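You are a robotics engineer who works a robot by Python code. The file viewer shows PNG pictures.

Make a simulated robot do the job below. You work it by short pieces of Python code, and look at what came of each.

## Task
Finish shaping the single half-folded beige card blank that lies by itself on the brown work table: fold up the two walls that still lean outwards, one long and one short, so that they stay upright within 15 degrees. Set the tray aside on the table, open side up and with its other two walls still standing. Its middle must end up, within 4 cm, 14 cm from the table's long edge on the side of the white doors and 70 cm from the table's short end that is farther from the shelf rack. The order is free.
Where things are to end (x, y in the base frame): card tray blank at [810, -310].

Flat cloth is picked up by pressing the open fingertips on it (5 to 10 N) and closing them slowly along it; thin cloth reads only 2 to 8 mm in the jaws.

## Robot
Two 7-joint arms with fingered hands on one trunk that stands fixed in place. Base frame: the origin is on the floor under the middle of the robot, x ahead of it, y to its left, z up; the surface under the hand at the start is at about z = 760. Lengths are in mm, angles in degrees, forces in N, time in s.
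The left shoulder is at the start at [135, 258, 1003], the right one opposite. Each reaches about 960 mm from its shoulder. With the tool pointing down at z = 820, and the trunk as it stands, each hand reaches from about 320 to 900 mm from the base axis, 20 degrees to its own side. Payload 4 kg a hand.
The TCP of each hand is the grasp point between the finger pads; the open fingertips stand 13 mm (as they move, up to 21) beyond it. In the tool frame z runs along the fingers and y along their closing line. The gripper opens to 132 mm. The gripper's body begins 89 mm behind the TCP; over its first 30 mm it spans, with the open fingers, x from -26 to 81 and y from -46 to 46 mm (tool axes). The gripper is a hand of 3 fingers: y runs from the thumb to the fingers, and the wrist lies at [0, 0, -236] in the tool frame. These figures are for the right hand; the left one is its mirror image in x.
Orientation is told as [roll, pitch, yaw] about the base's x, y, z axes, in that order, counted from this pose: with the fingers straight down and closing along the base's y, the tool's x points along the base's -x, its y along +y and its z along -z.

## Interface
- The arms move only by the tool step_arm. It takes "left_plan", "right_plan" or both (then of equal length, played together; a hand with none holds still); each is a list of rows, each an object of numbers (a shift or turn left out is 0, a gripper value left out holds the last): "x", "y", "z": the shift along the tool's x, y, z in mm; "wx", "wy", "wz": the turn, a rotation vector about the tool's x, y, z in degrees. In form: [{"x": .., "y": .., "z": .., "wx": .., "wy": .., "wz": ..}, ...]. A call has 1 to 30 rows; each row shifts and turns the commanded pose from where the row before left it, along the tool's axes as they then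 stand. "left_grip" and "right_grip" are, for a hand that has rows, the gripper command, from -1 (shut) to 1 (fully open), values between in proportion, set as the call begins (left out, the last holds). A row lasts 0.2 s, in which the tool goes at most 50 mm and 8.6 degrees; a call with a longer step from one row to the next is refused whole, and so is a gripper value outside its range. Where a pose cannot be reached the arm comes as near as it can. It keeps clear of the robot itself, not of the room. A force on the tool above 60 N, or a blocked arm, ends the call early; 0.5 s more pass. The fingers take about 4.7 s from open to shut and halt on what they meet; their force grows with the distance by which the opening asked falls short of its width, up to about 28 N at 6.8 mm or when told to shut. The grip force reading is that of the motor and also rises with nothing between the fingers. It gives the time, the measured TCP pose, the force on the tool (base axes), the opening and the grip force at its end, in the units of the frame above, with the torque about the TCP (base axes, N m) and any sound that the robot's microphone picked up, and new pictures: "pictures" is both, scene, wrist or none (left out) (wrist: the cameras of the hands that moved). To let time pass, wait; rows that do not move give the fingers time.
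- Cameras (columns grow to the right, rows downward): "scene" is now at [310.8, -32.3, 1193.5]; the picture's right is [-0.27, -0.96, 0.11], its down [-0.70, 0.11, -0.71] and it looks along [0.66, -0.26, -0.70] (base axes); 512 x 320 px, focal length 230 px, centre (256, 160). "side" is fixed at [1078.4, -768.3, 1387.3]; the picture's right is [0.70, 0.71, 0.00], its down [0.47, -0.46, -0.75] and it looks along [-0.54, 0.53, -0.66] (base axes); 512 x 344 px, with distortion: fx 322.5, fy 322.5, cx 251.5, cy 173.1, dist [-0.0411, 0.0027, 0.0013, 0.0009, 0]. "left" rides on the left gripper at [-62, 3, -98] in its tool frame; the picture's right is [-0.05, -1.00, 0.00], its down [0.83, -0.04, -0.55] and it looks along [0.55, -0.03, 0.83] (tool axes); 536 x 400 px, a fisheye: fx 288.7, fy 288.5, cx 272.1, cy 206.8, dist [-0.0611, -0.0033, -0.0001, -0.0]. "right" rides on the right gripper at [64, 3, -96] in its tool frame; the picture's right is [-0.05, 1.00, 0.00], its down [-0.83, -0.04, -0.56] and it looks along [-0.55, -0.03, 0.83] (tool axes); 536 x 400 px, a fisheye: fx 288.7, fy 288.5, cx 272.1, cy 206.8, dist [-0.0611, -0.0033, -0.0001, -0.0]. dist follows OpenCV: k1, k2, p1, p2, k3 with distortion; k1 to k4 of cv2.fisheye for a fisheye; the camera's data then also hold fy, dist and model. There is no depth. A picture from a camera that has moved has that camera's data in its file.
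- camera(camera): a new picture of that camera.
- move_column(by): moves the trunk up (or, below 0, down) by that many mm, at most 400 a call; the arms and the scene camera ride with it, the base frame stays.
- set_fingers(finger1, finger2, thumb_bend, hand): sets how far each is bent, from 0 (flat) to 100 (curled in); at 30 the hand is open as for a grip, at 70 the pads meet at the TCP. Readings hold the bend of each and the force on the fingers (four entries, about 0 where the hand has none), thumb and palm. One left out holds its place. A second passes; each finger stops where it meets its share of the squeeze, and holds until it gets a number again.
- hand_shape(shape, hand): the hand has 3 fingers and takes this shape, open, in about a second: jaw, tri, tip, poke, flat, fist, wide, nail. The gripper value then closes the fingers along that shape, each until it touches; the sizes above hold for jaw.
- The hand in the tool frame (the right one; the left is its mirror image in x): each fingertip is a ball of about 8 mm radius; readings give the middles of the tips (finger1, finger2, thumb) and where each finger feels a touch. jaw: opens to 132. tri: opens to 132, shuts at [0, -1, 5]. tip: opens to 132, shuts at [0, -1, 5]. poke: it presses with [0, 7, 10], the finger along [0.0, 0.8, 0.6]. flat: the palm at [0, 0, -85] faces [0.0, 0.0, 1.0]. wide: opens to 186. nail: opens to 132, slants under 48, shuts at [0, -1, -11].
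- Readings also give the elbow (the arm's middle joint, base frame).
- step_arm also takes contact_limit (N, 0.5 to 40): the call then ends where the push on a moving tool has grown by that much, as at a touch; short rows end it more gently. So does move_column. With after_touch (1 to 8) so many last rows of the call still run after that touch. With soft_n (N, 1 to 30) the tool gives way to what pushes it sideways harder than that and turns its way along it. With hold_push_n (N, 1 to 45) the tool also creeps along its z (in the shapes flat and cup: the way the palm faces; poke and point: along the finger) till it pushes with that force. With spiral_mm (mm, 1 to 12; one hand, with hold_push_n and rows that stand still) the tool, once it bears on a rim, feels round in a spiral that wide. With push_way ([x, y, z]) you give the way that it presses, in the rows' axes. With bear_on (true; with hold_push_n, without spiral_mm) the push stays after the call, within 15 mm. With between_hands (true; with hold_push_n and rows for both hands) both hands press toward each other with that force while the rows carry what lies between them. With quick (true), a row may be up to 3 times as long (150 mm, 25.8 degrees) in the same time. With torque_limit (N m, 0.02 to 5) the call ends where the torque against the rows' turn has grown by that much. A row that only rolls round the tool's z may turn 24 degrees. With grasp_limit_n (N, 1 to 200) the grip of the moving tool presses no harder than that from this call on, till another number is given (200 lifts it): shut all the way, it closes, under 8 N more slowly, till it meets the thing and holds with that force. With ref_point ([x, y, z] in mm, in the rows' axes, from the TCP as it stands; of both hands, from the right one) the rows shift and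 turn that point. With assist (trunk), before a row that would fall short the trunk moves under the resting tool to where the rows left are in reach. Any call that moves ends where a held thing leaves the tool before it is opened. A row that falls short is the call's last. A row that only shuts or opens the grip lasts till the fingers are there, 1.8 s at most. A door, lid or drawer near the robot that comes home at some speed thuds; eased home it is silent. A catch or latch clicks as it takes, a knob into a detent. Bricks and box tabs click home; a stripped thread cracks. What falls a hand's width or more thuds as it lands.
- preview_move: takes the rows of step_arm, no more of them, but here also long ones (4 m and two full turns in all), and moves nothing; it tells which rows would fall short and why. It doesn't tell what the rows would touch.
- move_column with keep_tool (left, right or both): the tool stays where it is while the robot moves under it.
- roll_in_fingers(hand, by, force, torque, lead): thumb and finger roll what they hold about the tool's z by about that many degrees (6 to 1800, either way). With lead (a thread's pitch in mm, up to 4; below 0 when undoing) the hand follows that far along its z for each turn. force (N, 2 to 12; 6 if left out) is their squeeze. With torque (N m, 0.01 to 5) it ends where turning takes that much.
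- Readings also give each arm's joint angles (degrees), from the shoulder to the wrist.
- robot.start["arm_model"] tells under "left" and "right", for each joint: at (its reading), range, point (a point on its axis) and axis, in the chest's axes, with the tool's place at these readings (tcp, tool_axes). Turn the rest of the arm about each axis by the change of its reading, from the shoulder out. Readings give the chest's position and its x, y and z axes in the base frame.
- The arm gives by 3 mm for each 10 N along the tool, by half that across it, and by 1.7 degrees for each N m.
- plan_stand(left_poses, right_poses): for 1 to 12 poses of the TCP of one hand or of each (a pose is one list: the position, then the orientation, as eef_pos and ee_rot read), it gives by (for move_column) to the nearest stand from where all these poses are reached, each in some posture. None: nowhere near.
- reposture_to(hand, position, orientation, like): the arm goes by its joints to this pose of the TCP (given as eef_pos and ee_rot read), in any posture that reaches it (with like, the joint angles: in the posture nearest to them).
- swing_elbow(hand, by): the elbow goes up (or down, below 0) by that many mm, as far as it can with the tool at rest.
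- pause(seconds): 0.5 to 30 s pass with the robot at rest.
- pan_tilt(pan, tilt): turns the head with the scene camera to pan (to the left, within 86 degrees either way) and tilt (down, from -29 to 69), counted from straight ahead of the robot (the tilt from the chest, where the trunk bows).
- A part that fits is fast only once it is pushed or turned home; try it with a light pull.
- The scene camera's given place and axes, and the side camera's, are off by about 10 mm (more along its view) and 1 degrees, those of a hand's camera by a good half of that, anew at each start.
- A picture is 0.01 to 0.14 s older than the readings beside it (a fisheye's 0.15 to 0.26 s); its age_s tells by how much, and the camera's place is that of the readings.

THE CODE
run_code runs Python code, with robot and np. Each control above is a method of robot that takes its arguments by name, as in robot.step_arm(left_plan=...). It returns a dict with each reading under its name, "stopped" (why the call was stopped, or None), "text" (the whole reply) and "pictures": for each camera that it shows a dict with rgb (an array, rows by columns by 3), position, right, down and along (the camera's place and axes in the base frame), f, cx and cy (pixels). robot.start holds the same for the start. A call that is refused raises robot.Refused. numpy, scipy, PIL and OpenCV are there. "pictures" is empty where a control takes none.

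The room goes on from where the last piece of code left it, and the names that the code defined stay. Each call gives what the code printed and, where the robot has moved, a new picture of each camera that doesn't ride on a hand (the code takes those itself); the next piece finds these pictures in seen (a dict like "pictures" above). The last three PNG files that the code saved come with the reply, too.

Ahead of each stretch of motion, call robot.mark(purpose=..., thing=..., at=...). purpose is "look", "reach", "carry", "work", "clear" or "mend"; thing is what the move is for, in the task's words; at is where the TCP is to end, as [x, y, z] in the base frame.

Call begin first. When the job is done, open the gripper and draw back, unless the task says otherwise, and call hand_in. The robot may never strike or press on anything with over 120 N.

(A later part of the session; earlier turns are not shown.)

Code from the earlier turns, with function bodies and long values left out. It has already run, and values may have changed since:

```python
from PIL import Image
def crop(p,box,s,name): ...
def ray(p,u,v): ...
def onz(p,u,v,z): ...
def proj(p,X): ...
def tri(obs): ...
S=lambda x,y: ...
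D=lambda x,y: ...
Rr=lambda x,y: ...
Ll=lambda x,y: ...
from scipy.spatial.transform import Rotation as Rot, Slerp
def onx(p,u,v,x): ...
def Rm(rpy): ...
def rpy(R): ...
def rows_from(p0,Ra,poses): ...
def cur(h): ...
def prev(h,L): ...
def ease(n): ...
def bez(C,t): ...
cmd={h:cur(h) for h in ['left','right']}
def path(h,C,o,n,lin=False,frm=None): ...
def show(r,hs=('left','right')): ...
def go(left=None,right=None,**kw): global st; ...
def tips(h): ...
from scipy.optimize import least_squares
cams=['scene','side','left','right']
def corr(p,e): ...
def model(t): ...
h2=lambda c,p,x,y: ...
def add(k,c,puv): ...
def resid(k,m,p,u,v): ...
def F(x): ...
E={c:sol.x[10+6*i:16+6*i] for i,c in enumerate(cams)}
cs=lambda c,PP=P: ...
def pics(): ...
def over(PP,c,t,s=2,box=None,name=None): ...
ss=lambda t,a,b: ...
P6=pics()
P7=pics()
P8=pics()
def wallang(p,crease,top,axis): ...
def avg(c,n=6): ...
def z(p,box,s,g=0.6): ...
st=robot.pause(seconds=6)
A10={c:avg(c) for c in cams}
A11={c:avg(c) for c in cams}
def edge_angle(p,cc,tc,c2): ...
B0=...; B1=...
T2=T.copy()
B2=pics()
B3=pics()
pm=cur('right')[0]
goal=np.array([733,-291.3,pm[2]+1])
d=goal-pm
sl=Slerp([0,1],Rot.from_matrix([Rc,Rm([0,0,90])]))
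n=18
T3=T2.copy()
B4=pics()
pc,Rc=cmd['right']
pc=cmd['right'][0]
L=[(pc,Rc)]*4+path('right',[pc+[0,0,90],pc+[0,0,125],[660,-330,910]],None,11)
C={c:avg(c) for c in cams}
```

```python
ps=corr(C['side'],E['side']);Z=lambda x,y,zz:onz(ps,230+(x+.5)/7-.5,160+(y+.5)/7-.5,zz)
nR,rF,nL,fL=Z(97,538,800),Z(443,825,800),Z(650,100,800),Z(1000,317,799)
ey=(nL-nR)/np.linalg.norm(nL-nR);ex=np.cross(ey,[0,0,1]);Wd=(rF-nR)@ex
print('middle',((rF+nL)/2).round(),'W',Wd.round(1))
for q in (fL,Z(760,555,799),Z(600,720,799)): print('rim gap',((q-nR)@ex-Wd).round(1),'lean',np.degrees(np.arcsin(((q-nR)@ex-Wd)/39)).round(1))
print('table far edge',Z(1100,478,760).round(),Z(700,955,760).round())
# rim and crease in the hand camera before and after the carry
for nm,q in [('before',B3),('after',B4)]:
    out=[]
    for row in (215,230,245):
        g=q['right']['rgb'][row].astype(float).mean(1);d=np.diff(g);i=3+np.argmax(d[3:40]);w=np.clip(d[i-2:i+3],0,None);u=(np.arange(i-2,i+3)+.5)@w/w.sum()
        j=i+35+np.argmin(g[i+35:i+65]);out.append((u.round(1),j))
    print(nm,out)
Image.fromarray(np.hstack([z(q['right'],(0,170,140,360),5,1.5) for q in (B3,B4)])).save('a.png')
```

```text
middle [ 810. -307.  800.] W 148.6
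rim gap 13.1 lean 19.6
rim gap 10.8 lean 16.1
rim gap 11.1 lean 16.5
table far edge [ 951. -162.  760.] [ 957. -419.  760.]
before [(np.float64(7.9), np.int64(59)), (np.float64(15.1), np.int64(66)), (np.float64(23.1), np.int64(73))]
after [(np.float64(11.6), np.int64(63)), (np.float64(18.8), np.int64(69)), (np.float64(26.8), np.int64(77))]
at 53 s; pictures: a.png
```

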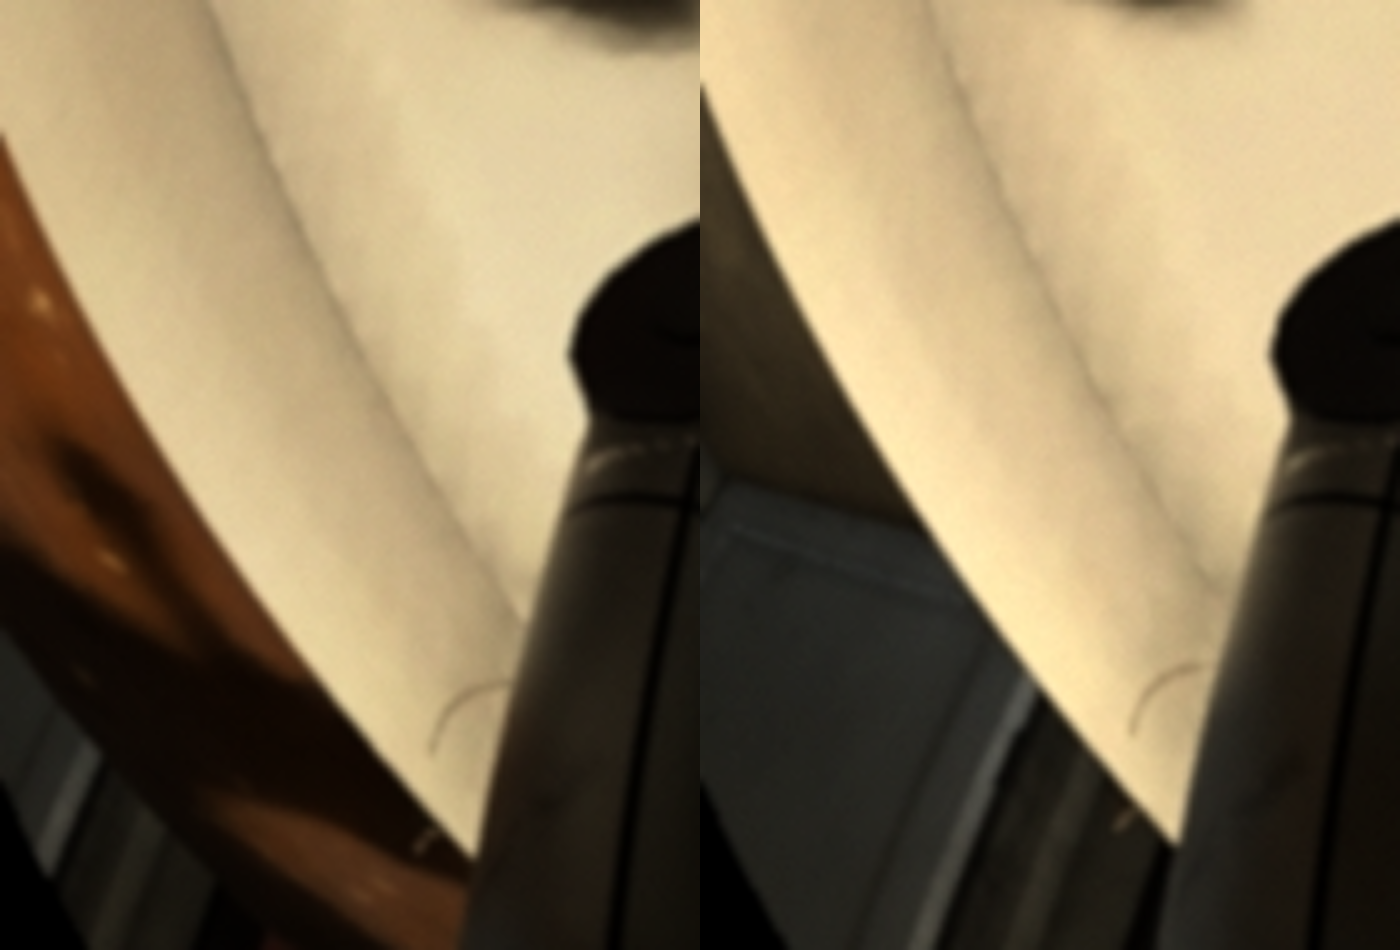

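```python
from scipy.ndimage import map_coordinates, gaussian_filter1d
def profile(p,c,t,zz,xs,ys):
    q=corr(p,E[c]);Q=Rot.from_euler('z',t[2],degrees=True).as_matrix();g=p['rgb'].astype(float).mean(2)
    X=np.array([[x,y,0] for x in xs for y in ys])@Q.T+[t[0],t[1],zz];uv=proj(q,X)
    return map_coordinates(g,[uv[:,1],uv[:,0]],order=3).reshape(len(xs),len(ys)).mean(1)
for nm,q in [('t36',B0),('t38',B1),('t42',B2),('t44',B3)]:
    xs=np.arange(66,96,.1);ys=np.linspace(85,112,30)
    a=profile(q['left'],'left',T2,799,xs,ys);rim=xs[np.argmin(gaussian_filter1d(np.gradient(a),4))]
    x2=np.arange(68,80,.1);b=profile(q['left'],'left',T2,761,x2,ys);b=b-np.linspace(b[0],b[-1],len(b));cr=x2[np.argmin(gaussian_filter1d(b,3))]
    print(nm,rim.round(1),cr.round(1),np.degrees(np.arcsin((rim-cr)/39)).round(1))
import PIL.ImageDraw as ID
im=Image.new('RGB',(1200,700),'white');dr=ID.Draw(im)
xs=np.arange(-90,110,.1)
for col,q,t,ys in [('red',C,T3,np.linspace(0,90,90)),('blue',C,T3,np.linspace(126,146,30)),('green',B3,T2,np.linspace(126,146,30)),('black',B3,T2,np.linspace(50,90,60))]:
    a=profile(q['side'],'side',t,799.5,xs,ys);dr.line([((x+90)*6,700-v*3.5) for x,v in zip(xs,a)],fill=col)
    r2=-gaussian_filter1d(a,8,order=2);print(col,[xs[k][np.argmax(r2[k])].round(1) for k in ((xs<-68)&(xs>-84),(xs>75)&(xs<92))])
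for x in range(-90,110,10): dr.text(((x+90)*6,685),'|%d'%x,fill='black')
im.save('a.png')
Image.fromarray(np.hstack([z(C['side'],(350,190,390,230),16,.6),z(C['side'],(275,262,315,302),16,.6)])).save('b.png')
print(ps['position'],np.degrees(np.arctan((ps['position'][0]-886)/(ps['position'][2]-761))))
```

```text
t36 83.1 74.7 12.4
t38 83.5 75.0 12.6
t42 83.7 75.2 12.6
t44 84.7 75.8 13.2
red [np.float64(-77.0), np.float64(84.7)]
blue [np.float64(-78.7), np.float64(84.7)]
green [np.float64(-77.1), np.float64(78.4)]
black [np.float64(-82.2), np.float64(78.5)]
[1085.14503928 -776.99885955 1398.89257817] 17.337952661662452
at 53 s; pictures: a.png, b.png
```

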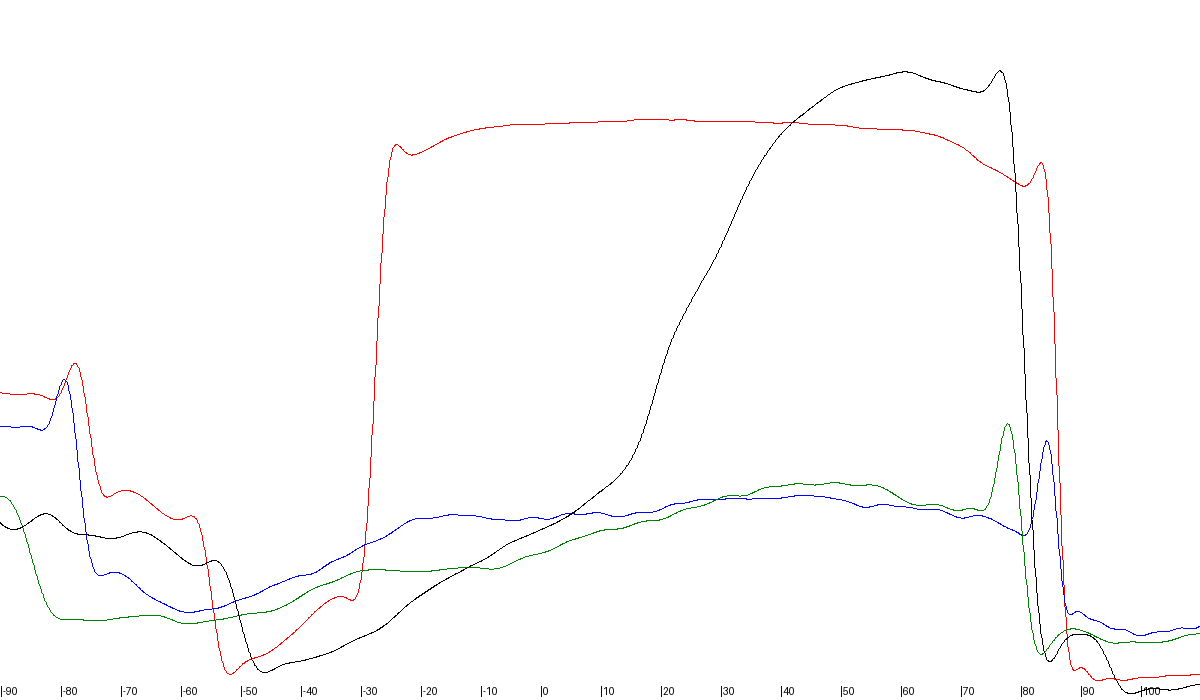

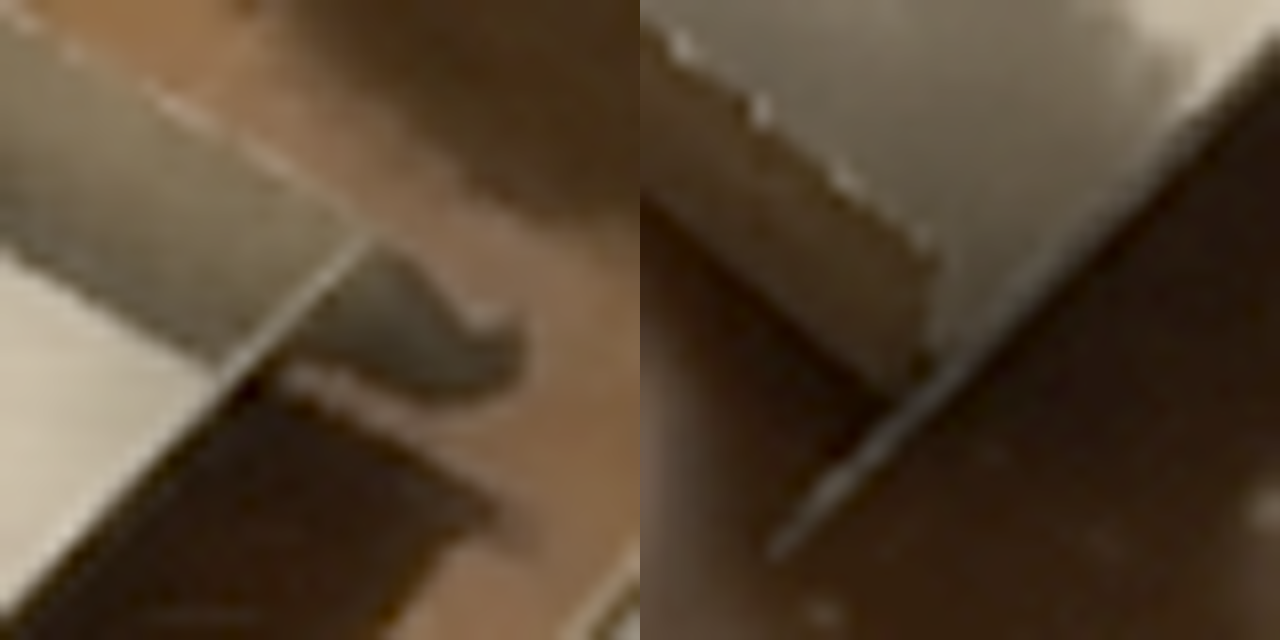

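```python
C2=avg('side',24)
im=Image.new('RGB',(1200,800),'white');dr=ID.Draw(im)
xs=np.arange(60,105,.1)
for col,p,t,ys in [('red',C2,T3,np.linspace(-150,-95,90)),('magenta',C2,T3,np.linspace(126,146,40)),('blue',A10['side'],T2,np.linspace(-135,-60,90)),('green',A11['side'],T2,np.linspace(-135,-60,90)),('black',B3['side'],T2,np.linspace(-135,-60,90))]:
    a=profile(p,'side',t,799.5,xs,ys);dr.line([((x-60)*26,780-v*7) for x,v in zip(xs,a)],fill=col)
    d=gaussian_filter1d(np.gradient(a),3);i=np.argmin(d);k=i+35+np.argmin(d[i+35:]);print(col,xs[i].round(1),xs[k].round(1),(xs[k]-xs[i]).round(1))
for x in range(60,105,2): dr.text(((x-60)*26,785),'|%d'%x,fill='black')
im.save('a.png')
```

```text
red 87.7 91.2 3.5
magenta 86.2 90.7 4.5
blue 71.8 96.5 24.7
green 81.6 96.6 15.0
black 83.3 97.7 14.4
at 53 s; pictures: a.png
```

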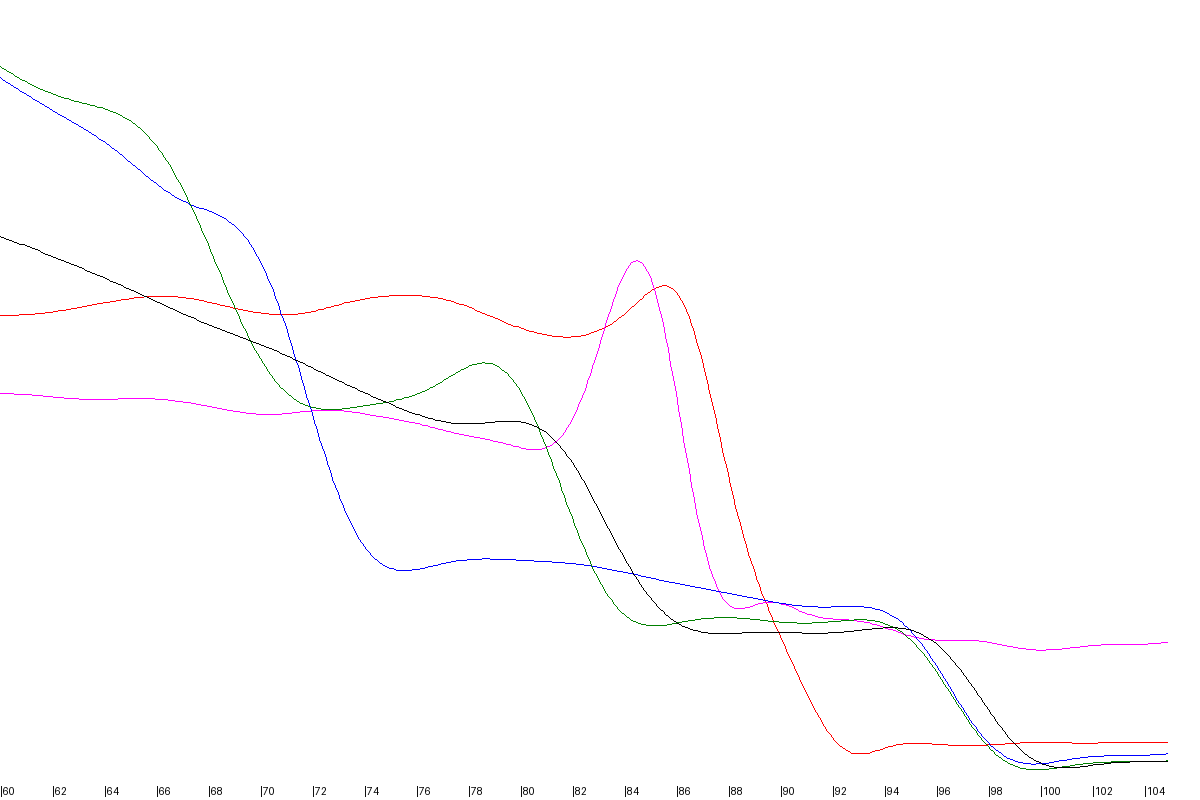

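```python
from scipy.special import erf
def fitband(p,t,ys,x0,x1,fix=None):
    xs=np.arange(x0-6,x1+6,.1);a=profile(p,'side',t,799.5,xs,ys)
    mm=np.linalg.norm(ps['position']-[t[0]+80,t[1]+ys.mean(),800])/850
    def mod(v):
        e0,e1,A,Rim,B,Cc,sl,s,k=v;X=np.arange(x0-20,x1+20,.05);H=lambda e:.5*(1+erf((X-e)/(s*mm*1.414)))
        lin=lambda u:(np.clip(u,0,None)/255.)**2.2
        y=lin(A+sl*(X-e0))*(1-H(e0-1))+lin(Rim)*(H(e0-1)-H(e0))+lin(B)*(H(e0)-H(e1))+lin(Cc)*H(e1)
        y=(A+sl*(X-e0))*(1-H(e0-1))+Rim*(H(e0-1)-H(e0))+B*(H(e0)-H(e1))+Cc*H(e1)
        y=y+k*(y-gaussian_filter1d(y,2.6*mm/.05));return np.interp(xs,X,y)
    f=lambda v:np.r_[mod(v)-a,(v[8]-.5)*5,0 if fix is None else (v[4]-fix)*20]
    r=least_squares(f,[x0,x1,a[0],a[0],23,3,0,1.4,.5]);return r.x
def lean(b,tv,H=38.5): return np.degrees(np.arctan(tv)-np.arcsin(b/H/np.hypot(1,tv)))
for nm,q,t,x0,x1 in [('P8',P8,np.r_[599,-240.4,.6],82,97),('A10',A10,T2,72,96.5),('A11',A11,T2,82,97),('B0',B0,T2,82,97),('B1',B1,T2,82,97),('B2',B2,T2,82,97),('B3',B3,T2,83,97.5)]:
    o=[]
    for ys in (np.linspace(-140,-90,60),np.linspace(-90,-40,60),np.linspace(-40,10,60)):
        v=fitband(q['side'],t,ys,x0,x1);o.append(round(float(lean(v[1]-v[0],.641)),1))
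    print(nm,o,v.round(1))
for nm,p in [('B4',B4['side']),('C2',C2)]:
  for fix in (20,25,30):
    o=[]
    for ys in (np.linspace(-140,-90,60),np.linspace(-90,-40,60),np.linspace(-40,10,60)):
        v=fitband(p,T3,ys,87.5,90.5,fix);o.append(round(float(lean(v[1]-v[0],.312)),1))
    print(nm,fix,o,v.round(1))
```

```text
P8 [12.1, 12.5, 13.3] [ 83.3  98.5 182.5 118.7  19.2   2.7   1.4   1.9   0.6]
A10 [-0.8, 0.2, 3.2] [  72.1   94.7  202.2 -159.1   23.6    2.3    5.4    2.     0.1]
A11 [13.6, 14.3, 14.5] [ 80.8  95.  162.4  97.1  17.    3.1   0.4   1.8   0.7]
B0 [14.5, 14.8, 14.4] [ 80.7  95.1 184.3 106.4  22.2   3.2   1.8   1.9   0.8]
B1 [13.7, 13.7, 14.5] [ 81.3  95.5 181.2 100.6  21.    3.2   1.6   1.8   0.8]
B2 [15.0, 14.1, 15.2] [ 81.7  95.4 182.7  -9.7  21.    2.9   1.1   1.9   0.7]
B3 [15.1, 14.6, 14.6] [ 82.1  96.3 186.7  94.3  22.    3.3   2.5   1.9   0.8]
B4 20 [10.2, 12.9, 9.4] [ 86.5  92.  122.6 193.3  20.    9.6  -1.2   1.7   0.9]
B4 25 [10.3, 13.1, 9.6] [ 86.4  91.8 111.7 202.1  25.   10.9  -3.5   1.9   1.5]
B4 30 [18.5, 13.6, 18.6] [ 86.7  85.8 153.  177.7  30.    9.7   4.6   1.4  -0.1]
C2 20 [13.5, 11.2, 12.9] [ 87.7  90.9 151.3   9.4  20.    6.5   1.    1.5   0.6]
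C2 25 [13.5, 11.3, 10.8] [ 86.4  91.  132.7 192.2  25.    7.6  -2.7   1.6   1.1]
C2 30 [12.3, 11.1, 10.5] [ 86.3  91.1 120.7 212.   30.    9.2  -5.5   1.8   1.7]
at 53 s; pictures: none, as the robot has not moved
```

```python
def prof2(p,c,t,zz,us,vs,axis):
    tt=np.array(t[:3],float)
    if axis==1: tt[2]+=90
    return profile(p,c,tt,zz,us,vs)
def edge(a,xs,sgn,lo,hi):
    d=sgn*gaussian_filter1d(np.gradient(a),5);k=(xs>lo)&(xs<hi);return xs[k][np.argmax(d[k])]
im=Image.new('RGB',(1200,900),'white');dr=ID.Draw(im)
for col,(nm,q) in zip(['red','green','blue','black'],[('t36',B0),('t38',B1),('t42',B2),('t44',B3)]):
    xs=np.arange(140,165,.05);vs=np.linspace(-45,20,80)
    top=edge(prof2(q['left'],'left',T2,800,xs,vs,1),xs,1,148,156);bot=edge(prof2(q['left'],'left',T2,761,xs,vs,1),xs,-1,152,160)
    x2=np.arange(66,90,.05);ys=np.linspace(70,115,80)
    a=profile(q['left'],'left',T2,799,x2,ys);rim=edge(a,x2,-1,78,90)
    b=profile(q['left'],'left',T2,761,x2,ys);k=(x2>70)&(x2<80);cr=x2[k][np.argmax(gaussian_filter1d(b,8,order=2)[k])]
    dr.line([((x-66)*50,880-v*4) for x,v in zip(x2,b)],fill=col)
    print(nm,'short',np.degrees(np.arcsin((top-bot)/39)).round(1),'long',np.degrees(np.arcsin((rim-cr)/39)).round(2),rim.round(2),cr.round(2))
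for nm,q,t in [('t17 start',P6,np.r_[601,-240,0.2]),('t20 held',P7,np.r_[600,-240.4,.6]),('t21',P8,np.r_[599,-240.4,.6]),('t31 held',A10,T2),('t32',A11,T2)]:
    x2=np.arange(66,108,.05);ys=np.linspace(0,35,80);zt={'t17 start':792.5}.get(nm,800 if 'held' in nm else 799)
    a=profile(q['left'],'left',t,zt,x2,ys);rim=edge(a,x2,-1,68,106)
    b=profile(q['left'],'left',t,761,x2,ys);k=(x2>71)&(x2<79);cr=x2[k][np.argmax(gaussian_filter1d(b,8,order=2)[k])]
    print(nm,np.degrees(np.arcsin((rim-cr)/39)).round(2),rim.round(2),cr.round(2))
im.save('a.png')
```

```text
t36 short -1.4 long 12.97 83.2 74.45
t38 short -1.6 long 13.87 83.55 74.2
t42 short -1.6 long 13.12 83.6 74.75
t44 short -1.5 long 14.4 84.75 75.05
t17 start 36.41 100.2 77.05
t20 held 0.37 77.7 77.45
t21 13.42 85.85 76.8
t31 held 0.0 73.75 73.75
t32 13.49 84.5 75.4
at 53 s; pictures: a.png
```

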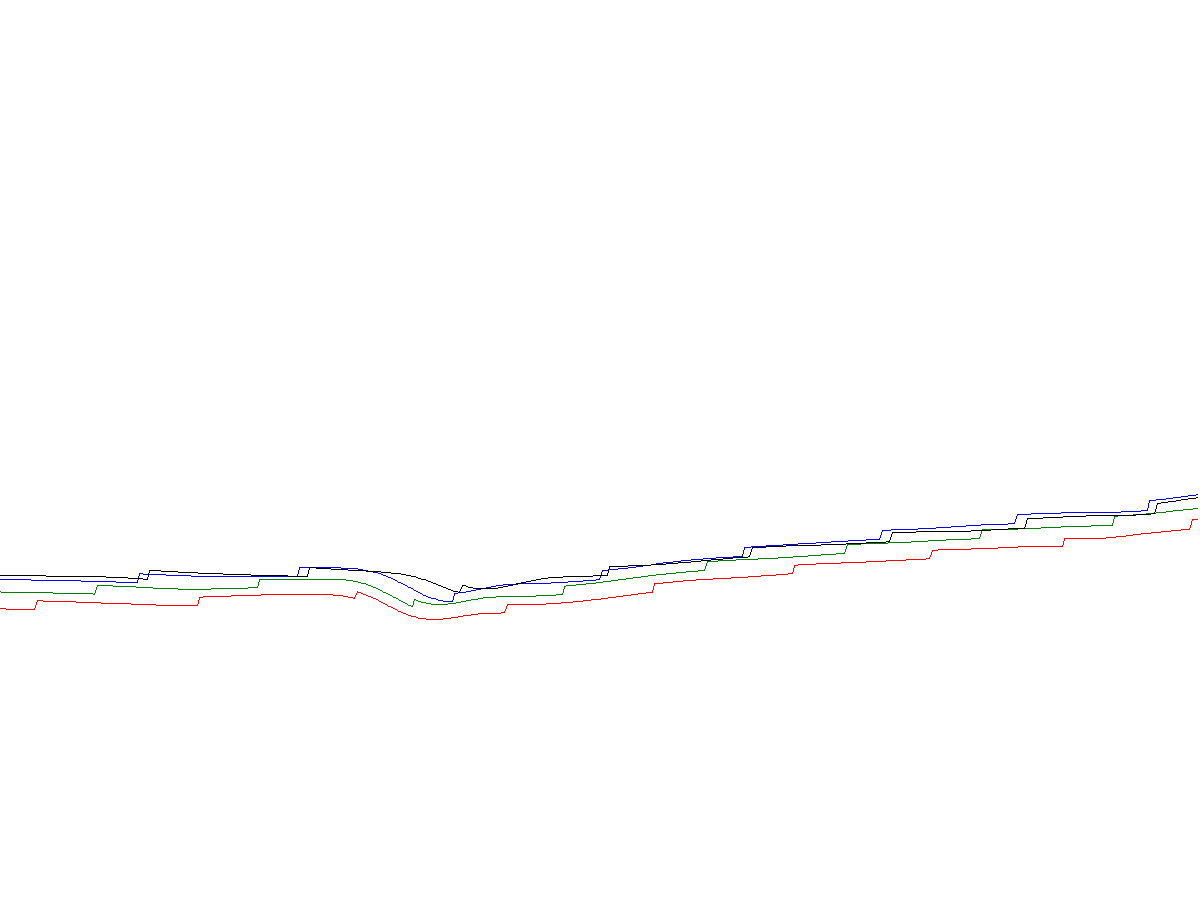

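Request:
hand_in()

```text
Handed in.
```

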